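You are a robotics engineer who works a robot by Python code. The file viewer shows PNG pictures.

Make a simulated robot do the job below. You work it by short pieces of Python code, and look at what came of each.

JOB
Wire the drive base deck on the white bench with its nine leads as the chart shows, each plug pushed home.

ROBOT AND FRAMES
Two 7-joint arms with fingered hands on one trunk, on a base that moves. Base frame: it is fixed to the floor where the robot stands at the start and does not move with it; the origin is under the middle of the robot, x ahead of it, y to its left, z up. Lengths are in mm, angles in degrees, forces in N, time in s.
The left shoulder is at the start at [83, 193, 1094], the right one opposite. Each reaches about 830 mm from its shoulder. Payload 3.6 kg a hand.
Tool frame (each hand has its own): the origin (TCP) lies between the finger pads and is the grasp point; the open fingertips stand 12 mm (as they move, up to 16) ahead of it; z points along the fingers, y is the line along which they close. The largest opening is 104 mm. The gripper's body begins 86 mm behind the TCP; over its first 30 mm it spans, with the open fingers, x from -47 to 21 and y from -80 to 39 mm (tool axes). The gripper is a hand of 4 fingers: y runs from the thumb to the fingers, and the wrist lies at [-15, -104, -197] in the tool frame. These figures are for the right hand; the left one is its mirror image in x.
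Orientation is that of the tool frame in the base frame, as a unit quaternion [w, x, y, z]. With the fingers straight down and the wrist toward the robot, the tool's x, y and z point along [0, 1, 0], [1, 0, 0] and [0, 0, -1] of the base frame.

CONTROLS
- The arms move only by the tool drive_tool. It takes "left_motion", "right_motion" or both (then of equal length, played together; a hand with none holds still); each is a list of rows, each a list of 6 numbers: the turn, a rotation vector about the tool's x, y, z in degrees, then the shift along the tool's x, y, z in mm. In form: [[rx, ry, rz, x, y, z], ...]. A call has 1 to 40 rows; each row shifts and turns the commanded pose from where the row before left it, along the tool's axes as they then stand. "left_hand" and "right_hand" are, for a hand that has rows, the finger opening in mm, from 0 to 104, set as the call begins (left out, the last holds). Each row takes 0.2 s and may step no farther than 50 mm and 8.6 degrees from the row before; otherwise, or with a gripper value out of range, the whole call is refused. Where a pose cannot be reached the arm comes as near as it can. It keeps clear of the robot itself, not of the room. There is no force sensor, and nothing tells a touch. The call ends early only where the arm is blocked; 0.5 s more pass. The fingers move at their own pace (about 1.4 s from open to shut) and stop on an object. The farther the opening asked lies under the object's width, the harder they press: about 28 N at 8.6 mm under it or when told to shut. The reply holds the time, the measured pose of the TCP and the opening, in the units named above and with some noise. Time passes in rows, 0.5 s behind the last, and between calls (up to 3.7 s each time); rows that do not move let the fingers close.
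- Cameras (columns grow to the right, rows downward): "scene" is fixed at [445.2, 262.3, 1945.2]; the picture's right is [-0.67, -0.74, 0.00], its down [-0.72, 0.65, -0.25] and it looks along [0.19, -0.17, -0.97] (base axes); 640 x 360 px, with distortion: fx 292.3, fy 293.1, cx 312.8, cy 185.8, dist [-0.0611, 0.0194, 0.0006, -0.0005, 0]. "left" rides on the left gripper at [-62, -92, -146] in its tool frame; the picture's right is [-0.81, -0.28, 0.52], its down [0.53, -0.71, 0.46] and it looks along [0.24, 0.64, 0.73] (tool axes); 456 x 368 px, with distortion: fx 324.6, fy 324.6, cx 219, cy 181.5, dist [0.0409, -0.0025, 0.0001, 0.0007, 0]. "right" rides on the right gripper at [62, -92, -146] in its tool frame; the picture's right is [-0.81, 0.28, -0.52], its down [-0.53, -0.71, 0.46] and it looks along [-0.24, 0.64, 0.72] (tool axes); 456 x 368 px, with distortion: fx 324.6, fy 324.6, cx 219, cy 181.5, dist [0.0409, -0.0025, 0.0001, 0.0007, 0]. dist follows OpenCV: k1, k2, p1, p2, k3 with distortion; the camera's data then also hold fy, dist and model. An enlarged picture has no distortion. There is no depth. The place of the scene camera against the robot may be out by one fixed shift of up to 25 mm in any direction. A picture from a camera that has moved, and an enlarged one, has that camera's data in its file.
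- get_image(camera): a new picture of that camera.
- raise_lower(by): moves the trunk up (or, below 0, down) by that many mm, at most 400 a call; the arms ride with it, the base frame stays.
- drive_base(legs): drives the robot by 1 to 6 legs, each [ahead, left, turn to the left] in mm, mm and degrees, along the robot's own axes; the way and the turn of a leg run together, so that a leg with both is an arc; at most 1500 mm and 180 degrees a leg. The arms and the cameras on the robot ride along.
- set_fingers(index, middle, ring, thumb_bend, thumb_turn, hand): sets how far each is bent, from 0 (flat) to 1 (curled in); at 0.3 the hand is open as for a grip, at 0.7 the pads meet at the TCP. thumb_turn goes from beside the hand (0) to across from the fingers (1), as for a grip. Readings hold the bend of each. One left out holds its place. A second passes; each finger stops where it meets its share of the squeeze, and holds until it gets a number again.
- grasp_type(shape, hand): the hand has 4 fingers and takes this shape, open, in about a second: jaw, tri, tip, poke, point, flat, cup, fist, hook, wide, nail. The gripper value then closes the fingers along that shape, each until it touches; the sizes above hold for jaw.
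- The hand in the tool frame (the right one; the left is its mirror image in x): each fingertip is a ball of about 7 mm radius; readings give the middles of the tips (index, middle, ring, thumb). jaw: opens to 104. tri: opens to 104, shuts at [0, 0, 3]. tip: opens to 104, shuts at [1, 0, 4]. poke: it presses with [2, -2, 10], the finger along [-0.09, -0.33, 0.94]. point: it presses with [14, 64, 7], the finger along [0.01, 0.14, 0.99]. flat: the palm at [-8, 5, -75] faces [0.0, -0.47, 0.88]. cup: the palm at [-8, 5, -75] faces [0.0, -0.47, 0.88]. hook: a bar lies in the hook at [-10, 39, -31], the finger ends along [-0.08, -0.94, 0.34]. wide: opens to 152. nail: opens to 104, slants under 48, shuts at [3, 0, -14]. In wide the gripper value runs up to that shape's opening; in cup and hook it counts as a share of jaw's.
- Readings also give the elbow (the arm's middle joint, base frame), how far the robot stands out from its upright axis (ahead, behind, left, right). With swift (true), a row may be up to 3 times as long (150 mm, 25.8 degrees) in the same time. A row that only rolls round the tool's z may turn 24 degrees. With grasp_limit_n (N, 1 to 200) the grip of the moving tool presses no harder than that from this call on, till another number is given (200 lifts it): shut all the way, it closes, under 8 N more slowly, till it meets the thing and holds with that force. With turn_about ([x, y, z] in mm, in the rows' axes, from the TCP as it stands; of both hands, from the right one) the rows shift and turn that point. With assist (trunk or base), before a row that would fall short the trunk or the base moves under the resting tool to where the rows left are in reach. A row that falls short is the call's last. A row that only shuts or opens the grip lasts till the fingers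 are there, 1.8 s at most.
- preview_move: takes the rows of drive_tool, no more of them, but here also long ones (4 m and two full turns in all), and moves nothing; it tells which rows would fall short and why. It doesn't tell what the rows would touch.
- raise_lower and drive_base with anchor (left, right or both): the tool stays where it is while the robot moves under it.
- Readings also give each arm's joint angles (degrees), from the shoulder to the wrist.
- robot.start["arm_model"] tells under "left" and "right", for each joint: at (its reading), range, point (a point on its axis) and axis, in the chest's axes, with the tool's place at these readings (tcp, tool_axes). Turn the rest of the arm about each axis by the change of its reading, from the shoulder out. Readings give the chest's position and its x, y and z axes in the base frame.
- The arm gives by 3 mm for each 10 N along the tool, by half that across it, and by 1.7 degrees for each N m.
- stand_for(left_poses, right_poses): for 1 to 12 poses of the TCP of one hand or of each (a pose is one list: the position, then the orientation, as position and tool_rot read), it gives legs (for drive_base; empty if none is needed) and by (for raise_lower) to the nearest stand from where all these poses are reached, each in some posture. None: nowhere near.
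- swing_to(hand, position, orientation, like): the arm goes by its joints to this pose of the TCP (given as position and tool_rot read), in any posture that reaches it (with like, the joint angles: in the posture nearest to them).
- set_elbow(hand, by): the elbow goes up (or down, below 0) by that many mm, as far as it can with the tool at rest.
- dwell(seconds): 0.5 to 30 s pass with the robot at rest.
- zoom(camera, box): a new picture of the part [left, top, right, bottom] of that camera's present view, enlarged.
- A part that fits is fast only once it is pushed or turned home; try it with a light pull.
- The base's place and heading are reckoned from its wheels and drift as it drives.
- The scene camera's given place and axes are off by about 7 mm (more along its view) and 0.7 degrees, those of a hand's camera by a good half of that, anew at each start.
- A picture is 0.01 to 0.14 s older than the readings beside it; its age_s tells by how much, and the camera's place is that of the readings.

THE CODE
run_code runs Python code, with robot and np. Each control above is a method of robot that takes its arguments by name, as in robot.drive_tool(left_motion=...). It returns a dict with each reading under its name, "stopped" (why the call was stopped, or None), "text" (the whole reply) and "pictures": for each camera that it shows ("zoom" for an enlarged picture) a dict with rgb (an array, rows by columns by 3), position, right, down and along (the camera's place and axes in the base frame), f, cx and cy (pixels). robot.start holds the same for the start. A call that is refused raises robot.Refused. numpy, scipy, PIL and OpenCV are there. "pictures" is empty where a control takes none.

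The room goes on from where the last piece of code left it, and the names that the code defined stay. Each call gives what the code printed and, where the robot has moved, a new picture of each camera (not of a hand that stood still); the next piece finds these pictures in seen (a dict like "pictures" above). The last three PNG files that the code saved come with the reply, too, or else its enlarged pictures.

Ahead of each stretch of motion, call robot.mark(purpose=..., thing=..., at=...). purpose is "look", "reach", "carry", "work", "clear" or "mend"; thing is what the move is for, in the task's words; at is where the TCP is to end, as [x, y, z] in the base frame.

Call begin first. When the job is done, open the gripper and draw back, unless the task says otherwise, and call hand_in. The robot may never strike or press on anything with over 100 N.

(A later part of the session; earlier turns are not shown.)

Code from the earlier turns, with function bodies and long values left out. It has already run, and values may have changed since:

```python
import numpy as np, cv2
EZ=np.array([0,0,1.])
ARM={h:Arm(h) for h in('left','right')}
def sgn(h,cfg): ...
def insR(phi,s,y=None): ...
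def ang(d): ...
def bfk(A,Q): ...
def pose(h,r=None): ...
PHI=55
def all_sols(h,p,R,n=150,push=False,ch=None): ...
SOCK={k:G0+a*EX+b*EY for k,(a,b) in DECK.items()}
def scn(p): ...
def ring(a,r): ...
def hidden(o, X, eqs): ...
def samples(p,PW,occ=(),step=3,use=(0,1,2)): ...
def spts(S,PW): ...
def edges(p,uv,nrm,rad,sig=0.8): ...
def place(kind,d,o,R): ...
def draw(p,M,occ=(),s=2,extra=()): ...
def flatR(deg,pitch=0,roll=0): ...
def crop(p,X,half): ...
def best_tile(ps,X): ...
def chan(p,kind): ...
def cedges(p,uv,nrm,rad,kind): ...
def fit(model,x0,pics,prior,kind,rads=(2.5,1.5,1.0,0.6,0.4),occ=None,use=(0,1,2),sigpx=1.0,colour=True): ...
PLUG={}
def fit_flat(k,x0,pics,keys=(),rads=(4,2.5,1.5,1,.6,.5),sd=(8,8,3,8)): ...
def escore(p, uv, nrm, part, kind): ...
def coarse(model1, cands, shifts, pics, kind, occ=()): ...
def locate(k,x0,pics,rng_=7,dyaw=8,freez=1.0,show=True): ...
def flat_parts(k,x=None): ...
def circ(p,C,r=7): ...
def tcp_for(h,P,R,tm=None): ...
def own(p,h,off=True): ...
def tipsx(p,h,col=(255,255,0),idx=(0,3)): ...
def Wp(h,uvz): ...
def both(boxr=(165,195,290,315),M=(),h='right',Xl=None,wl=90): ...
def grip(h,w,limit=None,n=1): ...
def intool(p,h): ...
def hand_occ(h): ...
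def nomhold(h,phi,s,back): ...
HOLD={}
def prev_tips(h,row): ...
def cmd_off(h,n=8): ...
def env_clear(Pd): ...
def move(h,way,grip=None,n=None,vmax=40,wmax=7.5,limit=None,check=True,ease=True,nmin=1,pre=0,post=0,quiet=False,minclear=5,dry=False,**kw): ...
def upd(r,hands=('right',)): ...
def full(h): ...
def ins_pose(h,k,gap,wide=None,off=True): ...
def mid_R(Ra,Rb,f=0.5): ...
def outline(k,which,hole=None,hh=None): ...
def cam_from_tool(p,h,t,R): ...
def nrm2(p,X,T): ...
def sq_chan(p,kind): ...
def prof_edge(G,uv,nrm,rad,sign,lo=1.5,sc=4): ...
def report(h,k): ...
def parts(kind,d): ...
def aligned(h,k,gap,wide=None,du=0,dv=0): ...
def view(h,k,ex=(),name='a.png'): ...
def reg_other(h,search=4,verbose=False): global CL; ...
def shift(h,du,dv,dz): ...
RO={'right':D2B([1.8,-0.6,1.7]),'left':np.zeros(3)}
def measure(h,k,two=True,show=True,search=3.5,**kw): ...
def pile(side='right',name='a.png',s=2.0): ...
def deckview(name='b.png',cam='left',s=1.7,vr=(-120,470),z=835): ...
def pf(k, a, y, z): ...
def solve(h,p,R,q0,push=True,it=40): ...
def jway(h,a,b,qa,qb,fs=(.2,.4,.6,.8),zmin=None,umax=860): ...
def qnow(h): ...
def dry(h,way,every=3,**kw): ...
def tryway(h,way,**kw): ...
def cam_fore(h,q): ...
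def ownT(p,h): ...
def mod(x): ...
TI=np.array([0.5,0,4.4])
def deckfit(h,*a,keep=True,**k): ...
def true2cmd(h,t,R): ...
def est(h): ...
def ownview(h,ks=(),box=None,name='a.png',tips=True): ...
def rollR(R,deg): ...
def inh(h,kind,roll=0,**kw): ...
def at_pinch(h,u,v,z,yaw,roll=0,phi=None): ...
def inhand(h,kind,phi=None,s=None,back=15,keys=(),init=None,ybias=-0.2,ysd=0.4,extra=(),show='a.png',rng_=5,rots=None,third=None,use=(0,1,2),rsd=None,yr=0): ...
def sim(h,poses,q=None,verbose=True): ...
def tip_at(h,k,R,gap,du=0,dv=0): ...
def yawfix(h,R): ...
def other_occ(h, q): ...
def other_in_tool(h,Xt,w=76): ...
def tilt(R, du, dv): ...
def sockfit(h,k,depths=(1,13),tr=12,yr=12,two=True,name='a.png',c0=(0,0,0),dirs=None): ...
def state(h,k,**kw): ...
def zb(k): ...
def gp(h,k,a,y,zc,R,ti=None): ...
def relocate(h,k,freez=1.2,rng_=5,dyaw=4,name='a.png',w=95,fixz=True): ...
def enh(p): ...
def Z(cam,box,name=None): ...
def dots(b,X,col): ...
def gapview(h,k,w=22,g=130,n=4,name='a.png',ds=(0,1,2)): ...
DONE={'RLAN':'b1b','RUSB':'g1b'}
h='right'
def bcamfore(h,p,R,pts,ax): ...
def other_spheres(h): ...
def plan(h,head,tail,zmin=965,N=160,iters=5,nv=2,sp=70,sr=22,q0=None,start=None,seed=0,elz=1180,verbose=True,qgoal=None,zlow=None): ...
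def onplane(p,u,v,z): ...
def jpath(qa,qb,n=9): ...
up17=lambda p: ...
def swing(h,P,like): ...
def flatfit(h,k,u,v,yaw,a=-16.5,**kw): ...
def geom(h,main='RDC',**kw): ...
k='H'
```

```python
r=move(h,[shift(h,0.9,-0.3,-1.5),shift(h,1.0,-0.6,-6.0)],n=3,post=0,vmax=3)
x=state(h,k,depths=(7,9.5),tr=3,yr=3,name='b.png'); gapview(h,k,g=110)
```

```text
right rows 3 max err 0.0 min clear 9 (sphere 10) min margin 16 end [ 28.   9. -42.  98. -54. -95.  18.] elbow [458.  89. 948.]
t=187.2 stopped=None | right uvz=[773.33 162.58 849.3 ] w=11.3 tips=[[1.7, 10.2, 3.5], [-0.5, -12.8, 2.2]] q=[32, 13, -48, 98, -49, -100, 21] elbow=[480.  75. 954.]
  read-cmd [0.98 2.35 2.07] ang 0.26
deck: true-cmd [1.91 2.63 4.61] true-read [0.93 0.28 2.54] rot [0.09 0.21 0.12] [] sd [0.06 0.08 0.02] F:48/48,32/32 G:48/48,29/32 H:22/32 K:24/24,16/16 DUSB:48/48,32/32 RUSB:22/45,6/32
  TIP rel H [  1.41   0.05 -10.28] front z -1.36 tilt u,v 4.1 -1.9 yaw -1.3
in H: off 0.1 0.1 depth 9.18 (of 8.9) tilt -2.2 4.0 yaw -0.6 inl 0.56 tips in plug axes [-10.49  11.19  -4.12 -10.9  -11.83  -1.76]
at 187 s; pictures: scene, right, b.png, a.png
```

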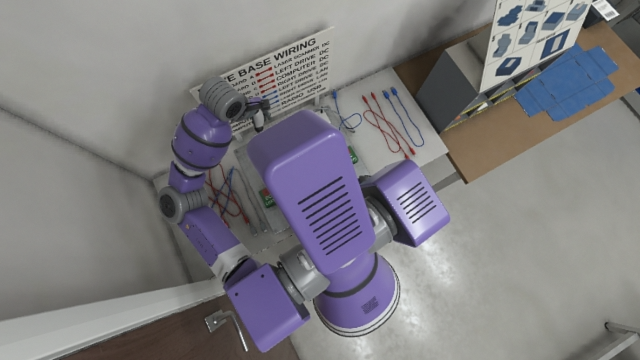

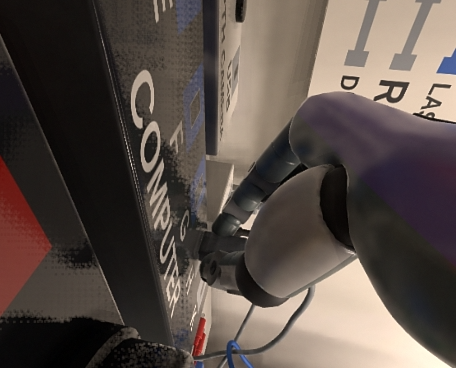

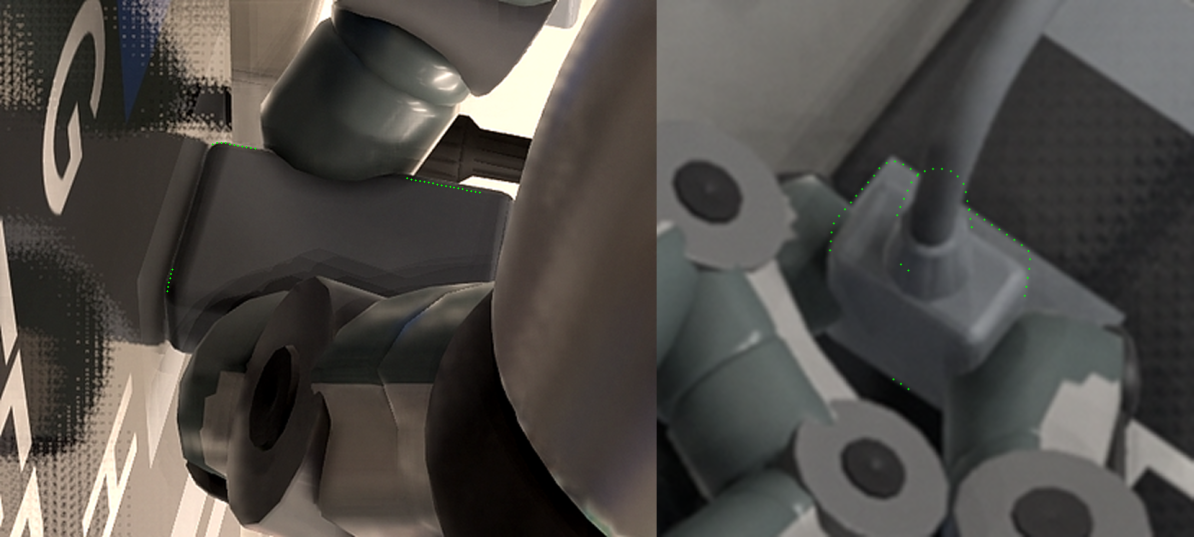

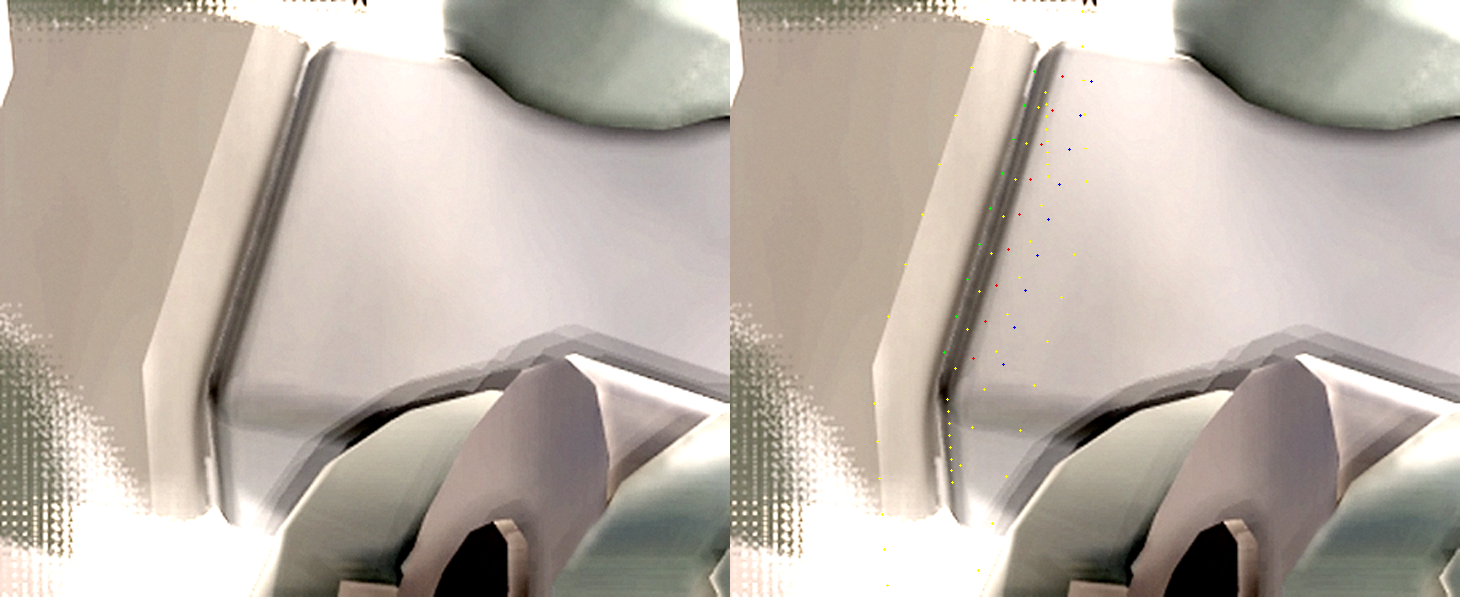

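```python
r=move(h,[shift(h,0.0,0.8,5.0)],n=2,post=1,vmax=3)
x=state(h,k,depths=(7,9.5),tr=3,yr=3,name=None); gapview(h,k,g=110)
```

```text
right rows 2 max err 0.0 min clear 11 (sphere 10) min margin 17 end [ 29.  10. -44.  99. -53. -97.  18.] elbow [464.  85. 951.]
t=187.9 stopped=None | right uvz=[773.67 162.05 852.8 ] w=11.3 tips=[[1.1, 11.2, 3.8], [-0.3, -13.5, 2.3]] q=[32, 13, -48, 99, -49, -100, 20] elbow=[482.  73. 958.]
  read-cmd [1.32 1.02 0.57] ang 0.26
deck: true-cmd [1.54 1.48 1.5 ] true-read [0.22 0.46 0.94] rot [-0.09  0.06  0.  ] [] sd [0.06 0.07 0.02] F:48/48,32/32 G:48/48,28/32 H:30/35,3/19 K:25/25,14/14 DUSB:48/48,32/32 RUSB:21/44,6/32
  TIP rel H [-0.69  0.43 -7.26] front z 1.66 tilt u,v -2.4 4.1 yaw -0.5
in H: off 0.2 -0.0 depth 9.06 (of 8.9) tilt -1.6 3.6 yaw -0.9 inl 0.62 tips in plug axes [-12.59  11.76  -3.56 -12.57 -12.93  -1.44]
at 188 s; pictures: scene, a.png
```

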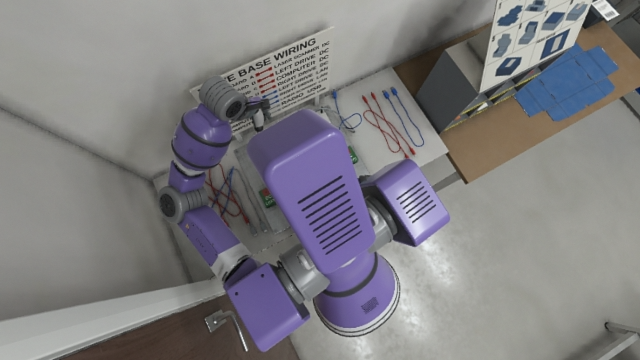

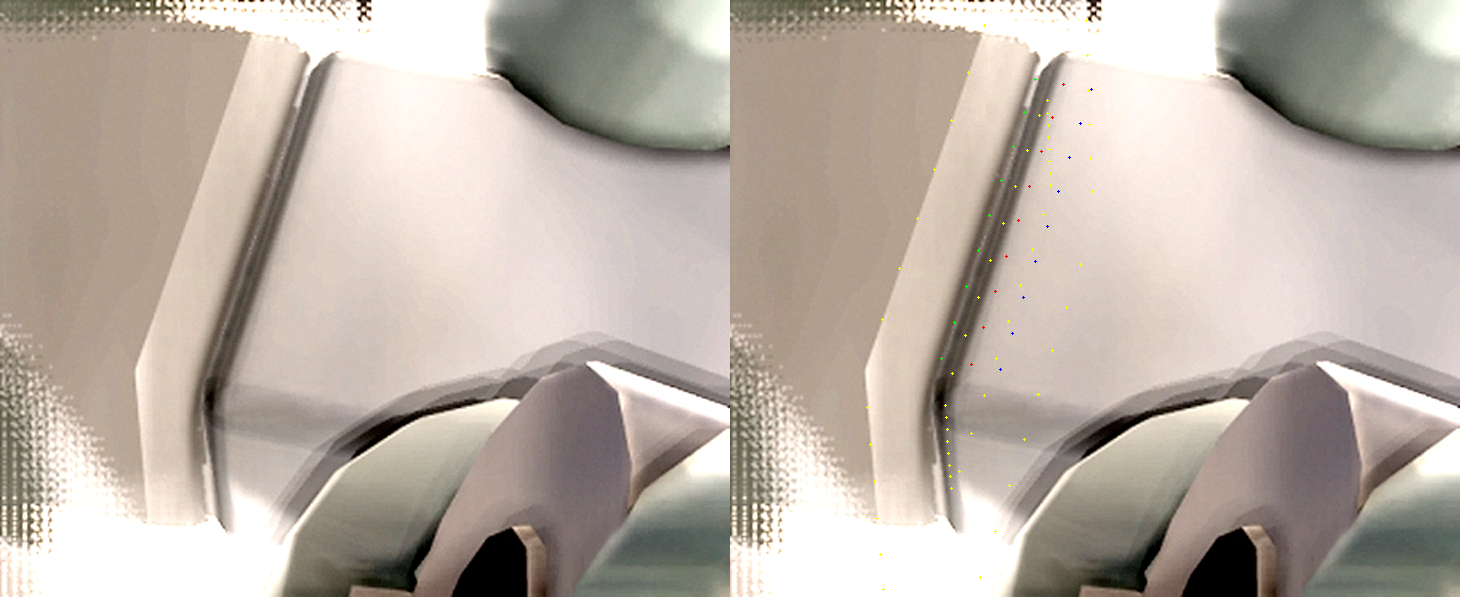

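```python
r=move(h,[shift(h,0.0,0.0,2.5)],n=1,post=1,vmax=3)
x=state(h,k,depths=(7,9.5),tr=3,yr=3,name=None); gapview(h,k,g=110)
```

```text
right rows 1 max err 0.0 min clear 16 (sphere 10) min margin 16 end [ 30.  12. -46.  99. -51. -99.  19.] elbow [471.  79. 953.]
t=188.4 stopped=None | right uvz=[772.37 160.69 853.8 ] w=11.3 tips=[[0.9, 11.0, 4.1], [1.8, -13.1, 3.1]] q=[32, 13, -48, 99, -49, -100, 20] elbow=[479.  73. 956.]
  read-cmd [ 0.02 -0.34 -0.93] ang 0.16
deck: true-cmd [1.2  0.83 0.1 ] true-read [1.18 1.17 1.04] rot [-0.03  0.23  0.15] [] sd [0.06 0.07 0.02] F:48/48,32/32 G:48/48,29/32 H:30/33,5/20 K:24/24,14/14 DUSB:48/48,32/32 RUSB:21/46,5/32
  TIP rel H [-0.43 -0.09 -7.94] front z 0.99 tilt u,v -1.7 3.6 yaw -0.9
in H: off -0.2 0.0 depth 7.59 (of 8.9) tilt 2.3 -0.0 yaw 0.6 inl 0.64 tips in plug axes [-11.55  12.58  -1.41 -10.96 -11.54  -0.8 ]
at 188 s; pictures: scene, a.png
```

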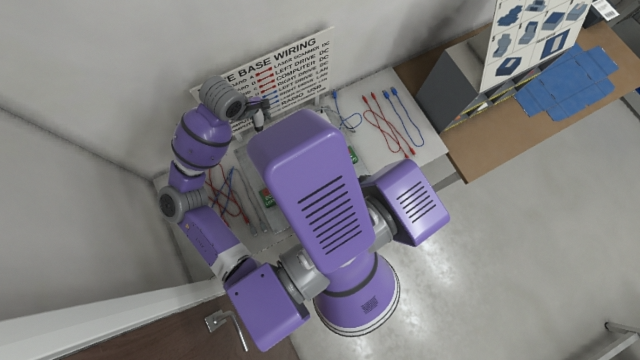

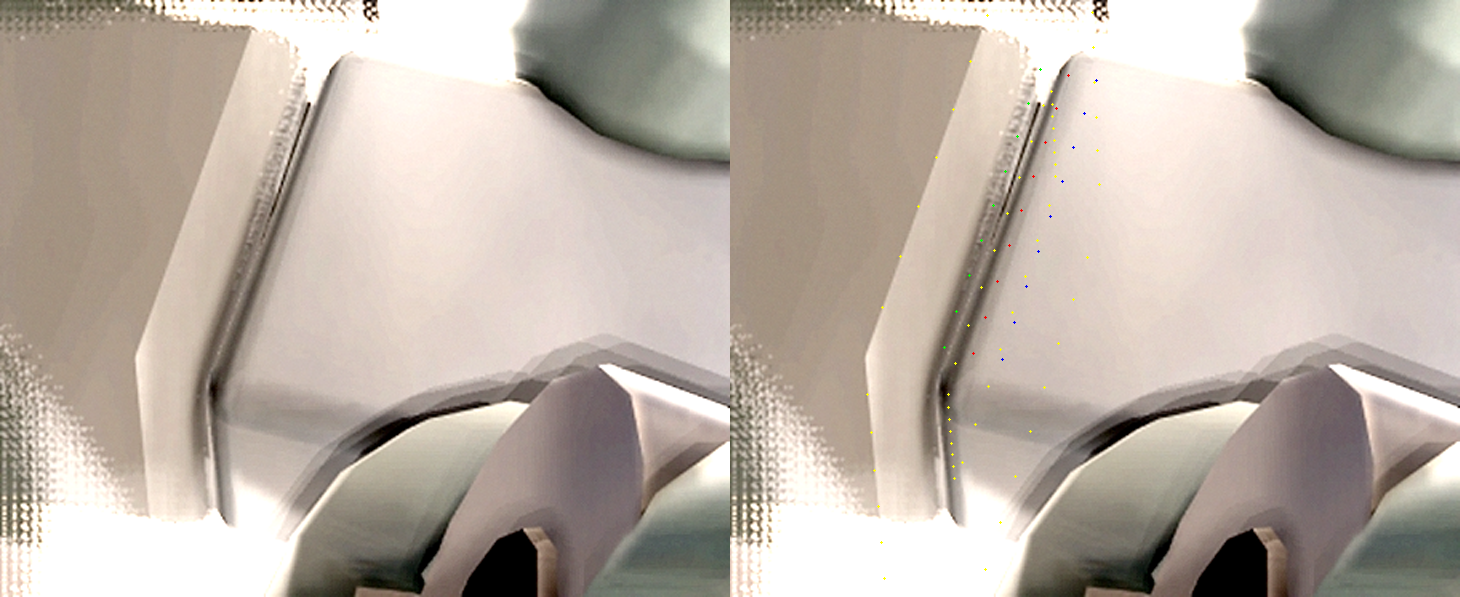

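```python
r=move(h,[shift(h,0.4,0.0,-5.5)],n=2,post=0,vmax=3)
robot.mark(purpose='clear',thing='grey plug in H',at=shift(h,0,0,6)[0].tolist())
r=move(h,[shift(h,0,0,5)],n=1,grip=28,pre=3,post=0)
x=state(h,k,depths=(7,9.5),tr=3,yr=3,name=None); gapview(h,k,g=110)
HOLD[h]=None; DONE['H']='g1a'; PLUG.pop('g1a',None)
T=pile('right','b.png')
```

```text
right rows 2 max err 0.0 min clear 11 (sphere 10) min margin 16 end [ 29.  10. -44.  98. -53. -97.  18.] elbow [464.  85. 950.]
t=189.1 stopped=None | right uvz=[770.98 161.67 851.4 ] w=11.3 tips=[[1.4, 12.4, 4.0], [0.6, -13.6, 2.2]] q=[32, 13, -48, 99, -49, -100, 21] elbow=[478.  71. 957.]
  read-cmd [-1.77  0.64  2.17] ang 0.26
right rows 1 max err 0.0 min clear 16 (sphere 10) min margin 16 end [ 30.  12. -46.  99. -51. -99.  19.] elbow [471.  79. 953.]
t=191.1 stopped=None | right uvz=[770.58 160.43 853.1 ] w=31.6 tips=[[0.9, 20.8, 3.1], [-0.5, -21.6, 2.5]] q=[32, 13, -48, 100, -49, -100, 20] elbow=[480.  70. 955.]
  read-cmd [-2.18 -0.59 -1.13] ang 0.19
deck: true-cmd [-0.35  0.03  1.11] true-read [1.83 0.62 2.25] rot [-0.1   0.29  0.07] [] sd [0.06 0.07 0.02] F:48/48,32/32 G:48/48,32/32 H:32/39,4/16 DUSB:48/48,32/32 RUSB:23/32,5/32
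  TIP rel H [-0.97 -0.8  -7.07] front z 1.86 tilt u,v 2.4 -0.0 yaw 0.5
in H: off -0.1 0.1 depth 7.53 (of 8.9) tilt 1.5 1.9 yaw -3.5 inl 0.65 tips in plug axes [-12.98  20.61  -4.06 -13.3  -21.29   2.58]
at 191 s; pictures: scene, right, a.png, b.png
```

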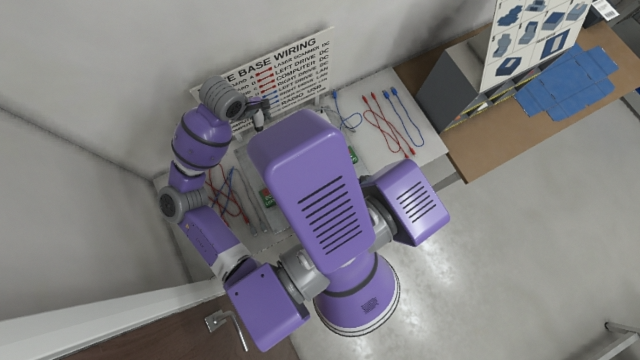

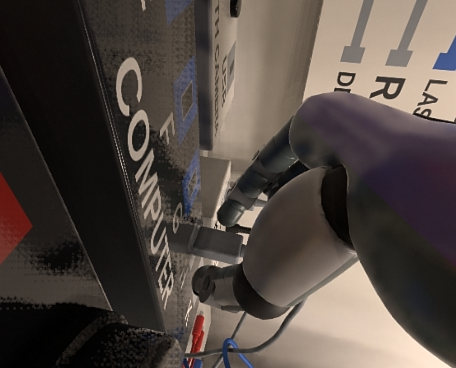

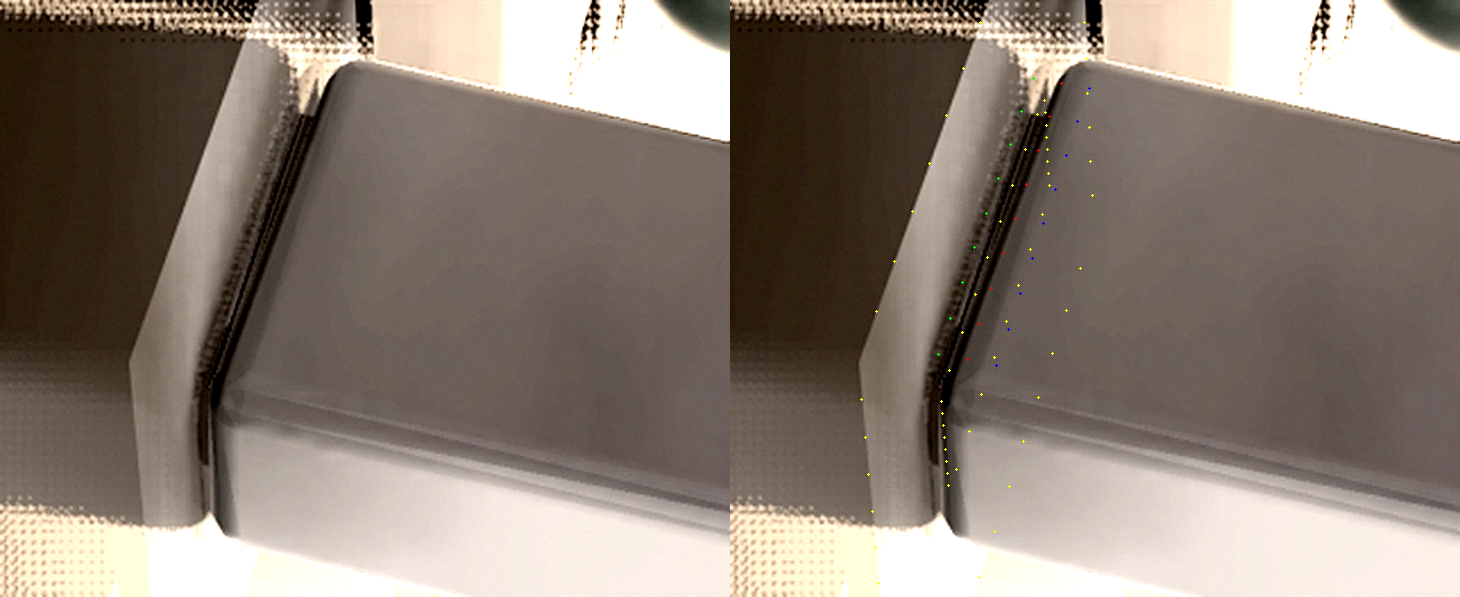

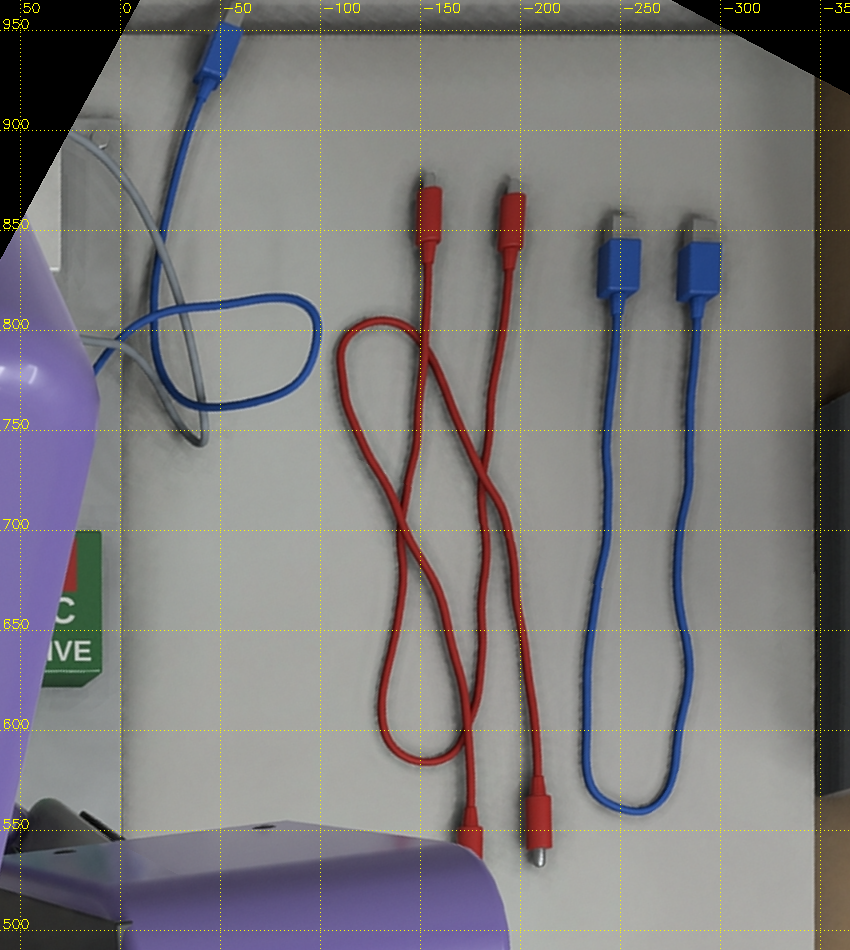

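```python
robot.mark(purpose='work',thing='grey plug home in H',at=shift(h,0,0,-4)[0].tolist())
r=move(h,[shift(h,0.5,0.0,2.5)],n=1,grip=6,post=4)
r=move(h,[shift(h,0.0,-0.4,-7.5)],n=3,post=0,vmax=3)
x=state(h,k,depths=(7,9.5),tr=3,yr=0,name=None); gapview(h,k,g=110)
```

```text
right rows 1 max err 0.0 min clear 18 (sphere 10) min margin 16 end [ 30.  12. -46. 100. -51. -99.  18.] elbow [471.  80. 953.]
t=192.5 stopped=None | right uvz=[772.69 160.25 856.7 ] w=13.0 tips=[[1.5, 11.8, 2.7], [0.8, -12.0, 1.5]] q=[32, 13, -48, 100, -49, -101, 20] elbow=[478.  73. 953.]
  read-cmd [-0.56 -0.78 -0.03] ang 0.18
right rows 3 max err 0.0 min clear 11 (sphere 10) min margin 16 end [ 28.   9. -42.  98. -54. -95.  17.] elbow [458.  90. 948.]
t=193.6 stopped=None | right uvz=[773.65 160.91 854.6 ] w=12.5 tips=[[1.5, 11.8, 2.7], [-2.3, -12.4, 1.6]] q=[32, 13, -48, 99, -50, -100, 20] elbow=[479.  74. 958.]
  read-cmd [0.4  0.28 5.37] ang 0.43
deck: true-cmd [1.08 0.9  6.53] true-read [0.68 0.62 1.17] rot [0.13 0.16 0.15] [] sd [0.05 0.06 0.02] F:48/48,32/32 G:48/48,31/32 H:34/48,10/32 K:36/38,31/32 DUSB:48/48,32/32 RUSB:31/44,16/32
in H: off 0.2 0.1 depth 8.37 (of 8.9) tilt -4.0 1.8 yaw 3.8 inl 0.64 tips in plug axes [-14.95  12.23  -2.31 -15.57 -12.23  -0.68]
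at 194 s; pictures: scene, right, a.png
```

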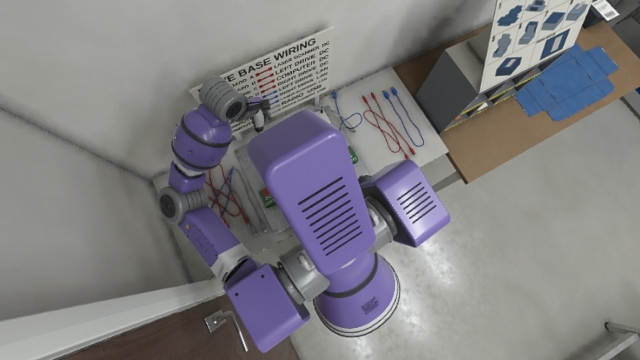

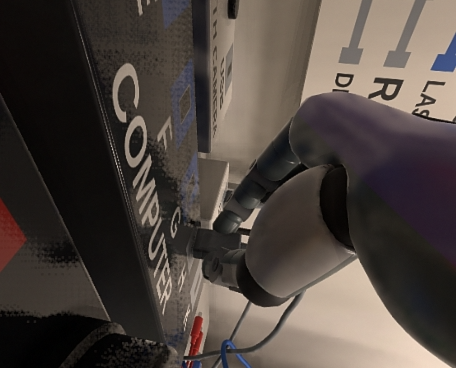

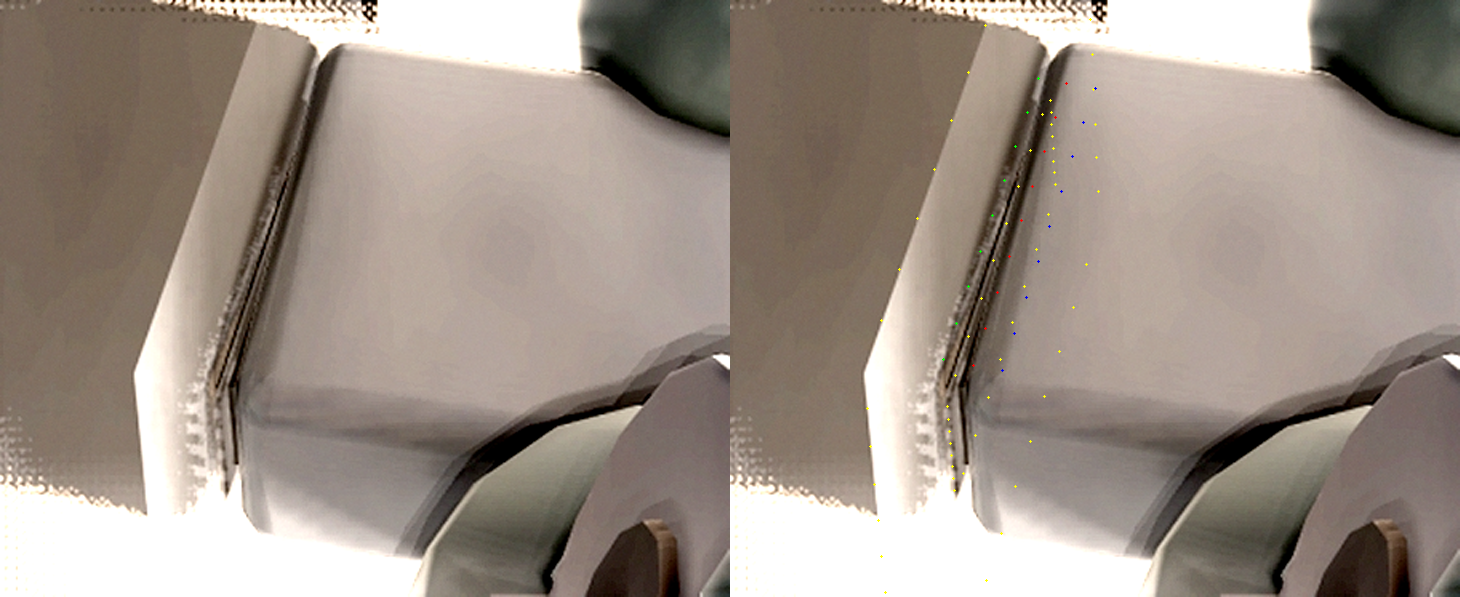

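```python
r=move(h,[shift(h,-2.0,0.0,0.5)],n=1,post=0,vmax=3)
x=state(h,k,depths=(7,9.5),tr=3,yr=0,name=None); gapview(h,k,g=110)
```

```text
right rows 1 max err 0.0 min clear 11 (sphere 10) min margin 17 end [ 30.  12. -46.  99. -51. -98.  19.] elbow [468.  80. 952.]
t=194.1 stopped=None | right uvz=[773.36 160.84 854.8 ] w=12.6 tips=[[1.3, 13.3, 3.0], [-0.8, -11.4, 1.6]] q=[32, 13, -48, 99, -50, -100, 20] elbow=[479.  74. 958.]
  read-cmd [2.11 0.21 5.07] ang 0.45
deck: true-cmd [2.71 0.78 6.25] true-read [0.59 0.57 1.18] rot [0.   0.24 0.04] [] sd [0.05 0.06 0.02] F:48/48,32/32 G:48/48,29/32 H:32/48,15/32 K:31/31,29/29 DUSB:48/48,32/32 RUSB:29/42,14/32
in H: off 0.0 0.2 depth 8.34 (of 8.9) tilt -3.8 2.1 yaw 4.6 inl 0.56 tips in plug axes [-15.27  13.6   -1.66 -14.64 -11.22  -1.48]
at 194 s; pictures: scene, a.png
```

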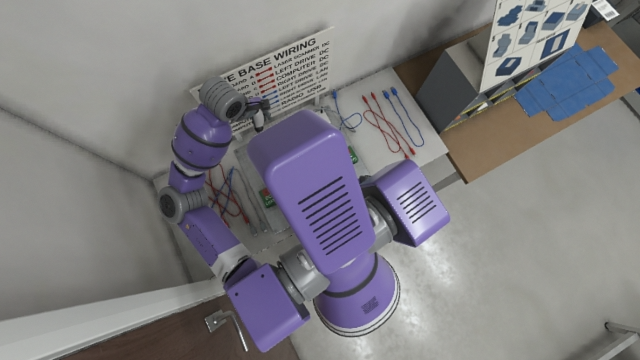

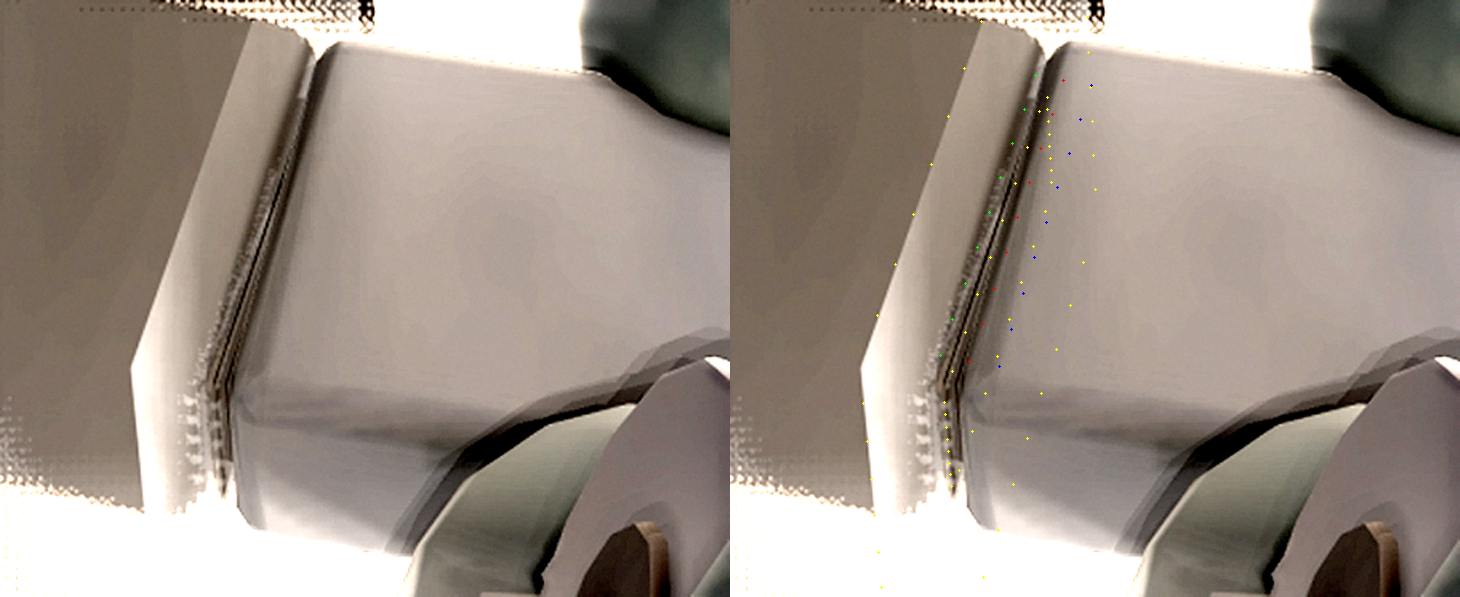

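```python
r=move(h,[shift(h,-2.0,0.0,0.5)],n=1,post=0,vmax=3)
x=state(h,k,depths=(7,9.5),tr=3,yr=0,name=None); gapview(h,k,g=110)
```

```text
right rows 1 max err 0.0 min clear 12 (sphere 10) min margin 17 end [ 30.  12. -46.  99. -52. -98.  19.] elbow [468.  79. 951.]
t=194.8 stopped=None | right uvz=[771.18 160.9  854.7 ] w=13.1 tips=[[1.3, 13.3, 3.0], [-0.8, -11.4, 1.6]] q=[31, 13, -48, 100, -50, -100, 20] elbow=[475.  71. 955.]
  read-cmd [1.93 0.27 4.47] ang 0.61
deck: true-cmd [3.48 0.62 5.89] true-read [1.55 0.35 1.42] rot [0.03 0.27 0.1 ] [] sd [0.05 0.06 0.02] F:48/48,32/32 G:48/48,28/32 H:31/48,14/32 K:31/31,23/23 DUSB:48/48,32/32 RUSB:30/44,15/32
in H: off 0.4 -0.3 depth 9.03 (of 8.9) tilt -2.2 2.9 yaw -1.0 inl 0.55 tips in plug axes [-15.63  12.15  -3.6  -15.67 -12.54  -0.95]
at 195 s; pictures: scene, a.png
```

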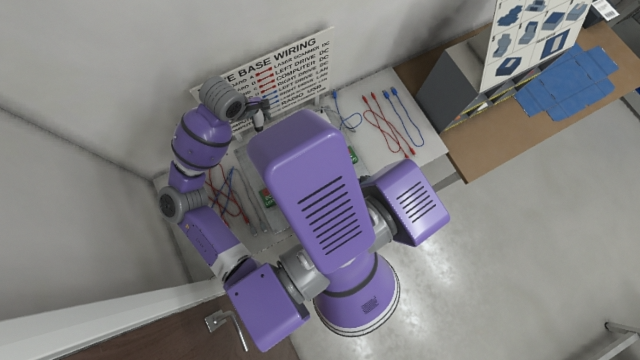

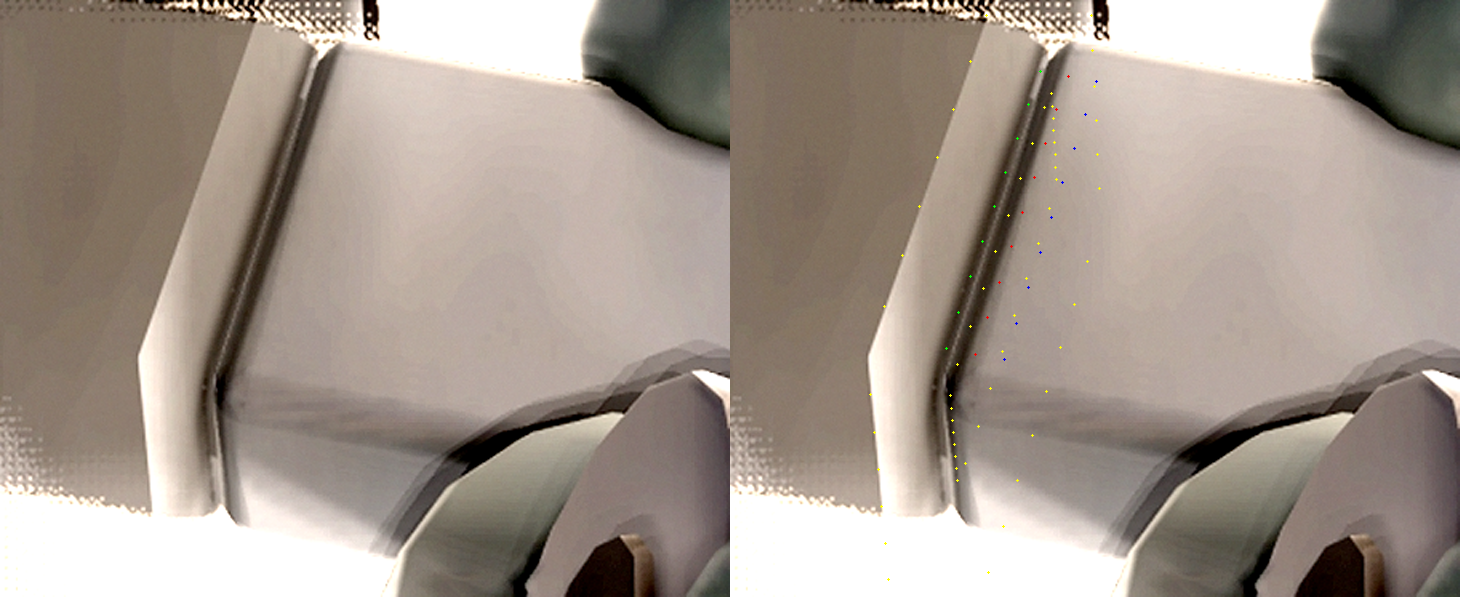

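```python
r=move(h,[shift(h,1.8,0.0,2.5)],n=1,post=0,vmax=3)
robot.mark(purpose='clear',thing='grey plug in H',at=shift(h,0,0,6)[0].tolist())
r=move(h,[shift(h,0,0,4)],n=1,grip=28,pre=3,post=0)
deckfit(h,main=k,init=(pose(h)[0]+RO[h],pose(h)[1]),show=None,search=3,keep=False); gapview(h,k,g=110)
```

```text
right rows 1 max err 0.0 min clear 14 (sphere 10) min margin 16 end [ 30.  12. -46. 100. -52. -99.  19.] elbow [469.  79. 951.]
t=195.3 stopped=None | right uvz=[772.03 160.39 855.1 ] w=13.2 tips=[[1.3, 13.3, 3.0], [0.4, -11.8, 1.9]] q=[32, 13, -48, 100, -50, -100, 20] elbow=[477.  73. 955.]
  read-cmd [ 0.98 -0.24  2.37] ang 0.42
right rows 1 max err 0.0 min clear 18 (sphere 10) min margin 16 end [ 30.  12. -45. 100. -52. -99.  18.] elbow [469.  79. 951.]
t=197.3 stopped=None | right uvz=[770.87 160.92 857.3 ] w=30.3 tips=[[0.2, 20.6, 4.1], [-0.1, -21.6, 3.3]] q=[32, 13, -48, 100, -49, -101, 20] elbow=[476.  71. 955.]
  read-cmd [-0.19  0.29  0.57] ang 0.10
deck: true-cmd [ 0.96 -0.07  0.81] true-read [ 1.14 -0.36  0.24] rot [0.05 0.12 0.09] [] sd [0.05 0.06 0.02] F:48/48,32/32 G:48/48,32/32 H:35/48,6/32 K:28/30 DUSB:48/48,32/32 RUSB:29/37,18/32
at 197 s; pictures: scene, right, a.png
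```

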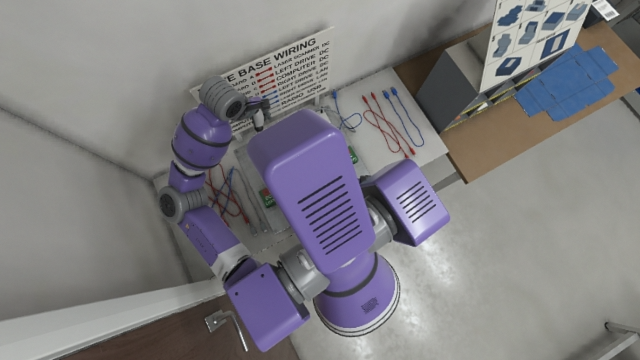

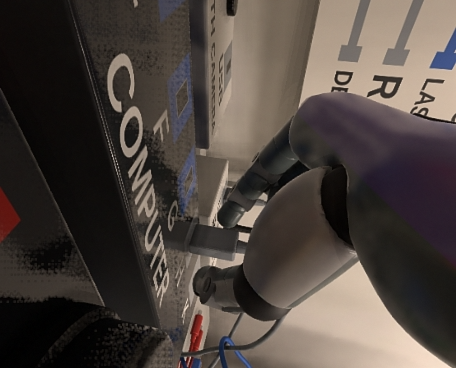

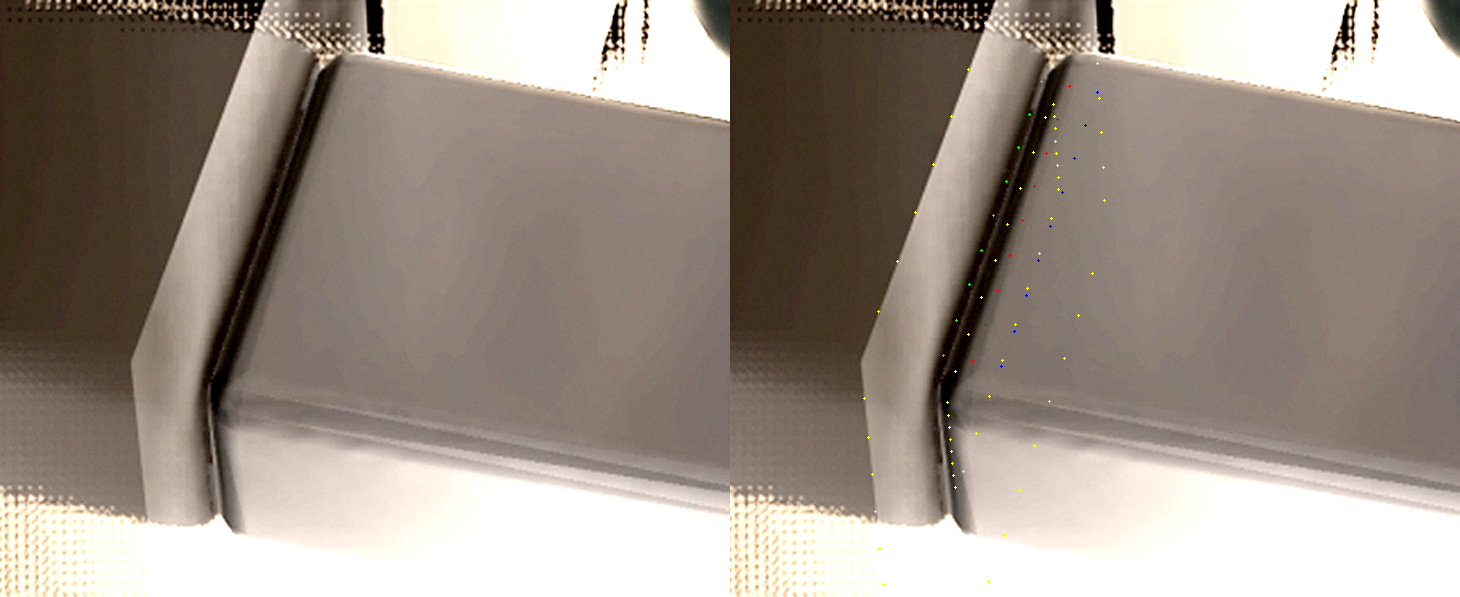

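```python
def insP(h,k,yawy,phi=PHI,cfg='B',gap=0):
    s=sgn(h,cfg); R=insR(phi,s,ang(yawy)); return SOCK[k]+EZ*(15+gap)-R@TI,R
def good_sols(h,P,n=120,neg=True,ch=None):
    Q,m,cl,el=all_sols(h,*P,n,ch=ch)
    if not len(Q): return None
    p,R,pts,ax=bfk(ARM[h],Q); s_,d_=bcamfore(h,p,R,pts,ax); ok=(cl>3)&~((s_>35)&(d_<62))&(np.abs(Q[:,5])>25)
    if neg: ok&=(Q[:,5]<0)&(Q[:,1]<88)&(Q[:,0]<110)
    if not ok.any(): return None
    i=np.argmax(np.where(ok,m,-9)); return Q[i],m[i],cl[i],el[i]
for hh in('right','left'):
  for kk in(['RDC','D','C','A','SDC','CDC','LDC','B']):
    out=[]
    for yy in range(-90,181,30):
        g=good_sols(hh,insP(hh,kk,yy if hh=='right' else -yy))
        out.append('%4d:%s'%(yy,'--' if g is None else '%2.0f'%g[1]))
    print(hh,'%4s'%kk,' '.join(out))
deckview('b.png')
```

```text
right  RDC  -90: 9  -60: 6  -30:16    0:21   30:11   60:12   90:23  120:19  150: 9  180:15
right    D  -90: 4  -60: 3  -30: 7    0:22   30:13   60: 6   90: 8  120:17  150:14  180:12
right    C  -90: 6  -60: 8  -30: 4    0:16   30:17   60: 8   90: 7  120:14  150:19  180: 8
right    A  -90:14  -60: 6  -30: 1    0: 9   30:22   60:16   90: 9  120:11  150:22  180:17
right  SDC  -90: 1  -60: 1  -30: 2    0:10   30:27   60:19   90:14  120:22  150:27  180:11
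right  CDC  -90:--  -60:--  -30:--    0: 7   30:22   60:35   90:29  120:38  150:26  180:--
right  LDC  -90:--  -60:--  -30:--    0:--   30:13   60:31   90:24  120:26  150:40  180:17
right    B  -90: 2  -60: 1  -30: 4    0:12   30:23   60:12   90: 7  120:12  150:23  180:12
left  RDC  -90:--  -60:--  -30:--    0:--   30:--   60:--   90:15  120:24  150:23  180: 3
left    D  -90:--  -60:--  -30:--    0:--   30: 2   60:20   90:28  120:26  150:18  180:23
left    C  -90:--  -60:--  -30:--    0:--   30:10   60:28   90:22  120:21  150:25  180:21
left    A  -90:--  -60:--  -30:--    0: 6   30:24   60:21   90:13  120:16  150:19  180: 5
left  SDC  -90:--  -60:--  -30:--    0: 4   30:21   60:28   90:22  120:19  150:19  180: 9
left  CDC  -90:--  -60:--  -30:--    0: 9   30:26   60:34   90:32  120:22  150:17  180:--
left  LDC  -90: 1  -60: 2  -30: 3    0:17   30:26   60:16   90: 1  120:23  150: 2  180: 2
left    B  -90:--  -60:--  -30:--    0: 1   30:18   60:27   90:17  120:18  150:28  180:19
at 197 s; pictures: b.png
```

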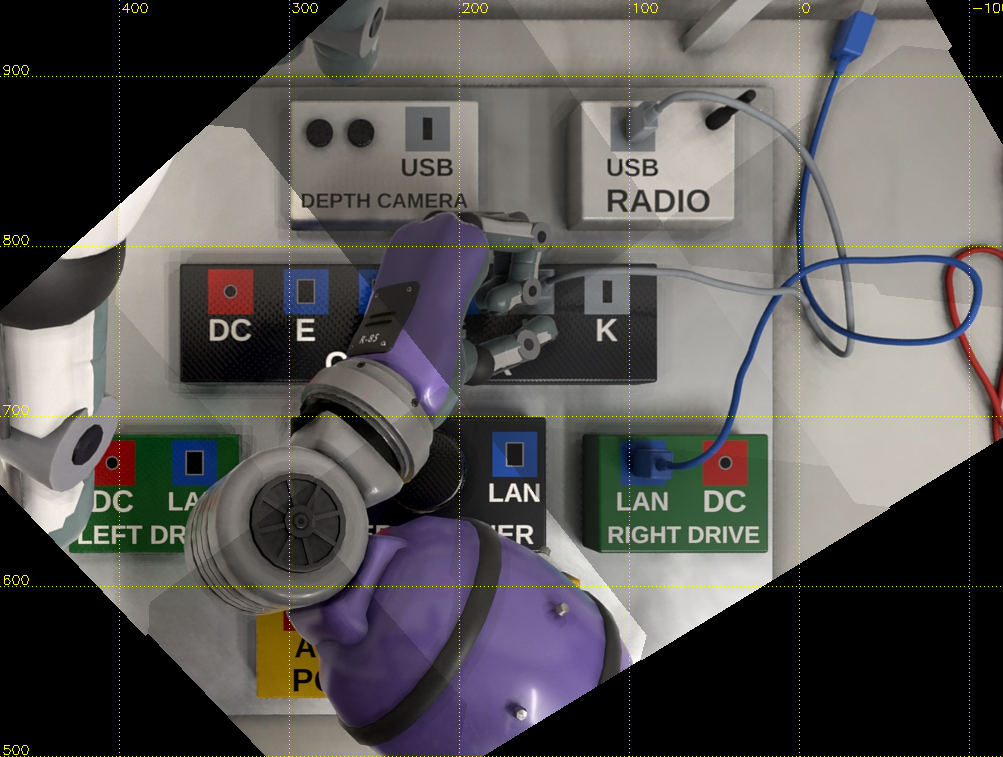

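```python
T=pile('right','a.png')
for kk,x0 in(('r2a',(524,-175,180)),('r2b',(540,-210,180))):
    pass
def show(nm,g): print('  ',nm,'--' if g is None else '%s m%.0f cl%.0f el%s'%(g[0].round(),g[1],g[2],g[3].round()))
for phi in(55,65,75):
    print('phi',phi)
    show('r2a',good_sols(h,at_pinch(h,540,-175,8,180,phi=phi),300)); show('r2b',good_sols(h,at_pinch(h,555,-210,8,180,phi=phi),300))
    for kk in('RDC','D'):
        for yy in(90,120): show(kk+' %d'%yy,good_sols(h,insP(h,kk,yy,phi),300))
```

```text
phi 55
   r2a [  64.   74.  -99.   53.  138.  -88. -113.] m26 cl28 el[ 497. -169. 1170.]
   r2b --
   RDC 90 [ -31.   38.   18.  121.   99.  -30. -138.] m23 cl38 el[ 246. -103. 1076.]
   RDC 120 [  -5.   23.   32.  105.   94.  -90. -152.] m20 cl38 el[315. -34. 986.]
   D 90 [ -34.   -4.   17.  136.   72.  -52. -144.] m8 cl39 el[ 153.  101. 1045.]
   D 120 [ -32.   49.    5.  127.  106.  -37. -155.] m17 cl39 el[ 276. -139. 1104.]
phi 65
   r2a [  25.   81.  -51.   65.  130.  -81. -114.] m34 cl37 el[ 449. -186. 1182.]
   r2b --
   RDC 90 [ -35.   74.  -10.  117. -120.  -28.   89.] m27 cl27 el[ 367. -190. 1176.]
   RDC 120 [-24.  66.   1. 100. 156. -48. 162.] m8 cl27 el[ 357. -178. 1141.]
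   D 90 [-25.  63. -35. 130. -95. -29.  42.] m14 cl31 el[ 328. -165. 1123.]
   D 120 [  23.   82.  -78.  122. -142.  -28.   96.] m22 cl30 el[ 435. -189. 1183.]
phi 75
   r2a [ -22.   80.   -1.   73.  129.  -75. -118.] m35 cl37 el[ 410. -194. 1193.]
   r2b --
   RDC 90 [ -28.   68.  -17.  112. -130.  -36.   88.] m32 cl6 el[ 349. -180. 1148.]
   RDC 120 [  75.   80. -128.   94. -147.  -60.  109.] m17 cl6 el[ 476. -182. 1195.]
   D 90 [ -32.   50.  -25.  123. -128.  -27.   62.] m21 cl23 el[ 269. -134. 1101.]
   D 120 [  48.   78. -109.  115. -135.  -44.   82.] m29 cl7 el[ 459. -180. 1167.]
at 197 s; pictures: a.png
```

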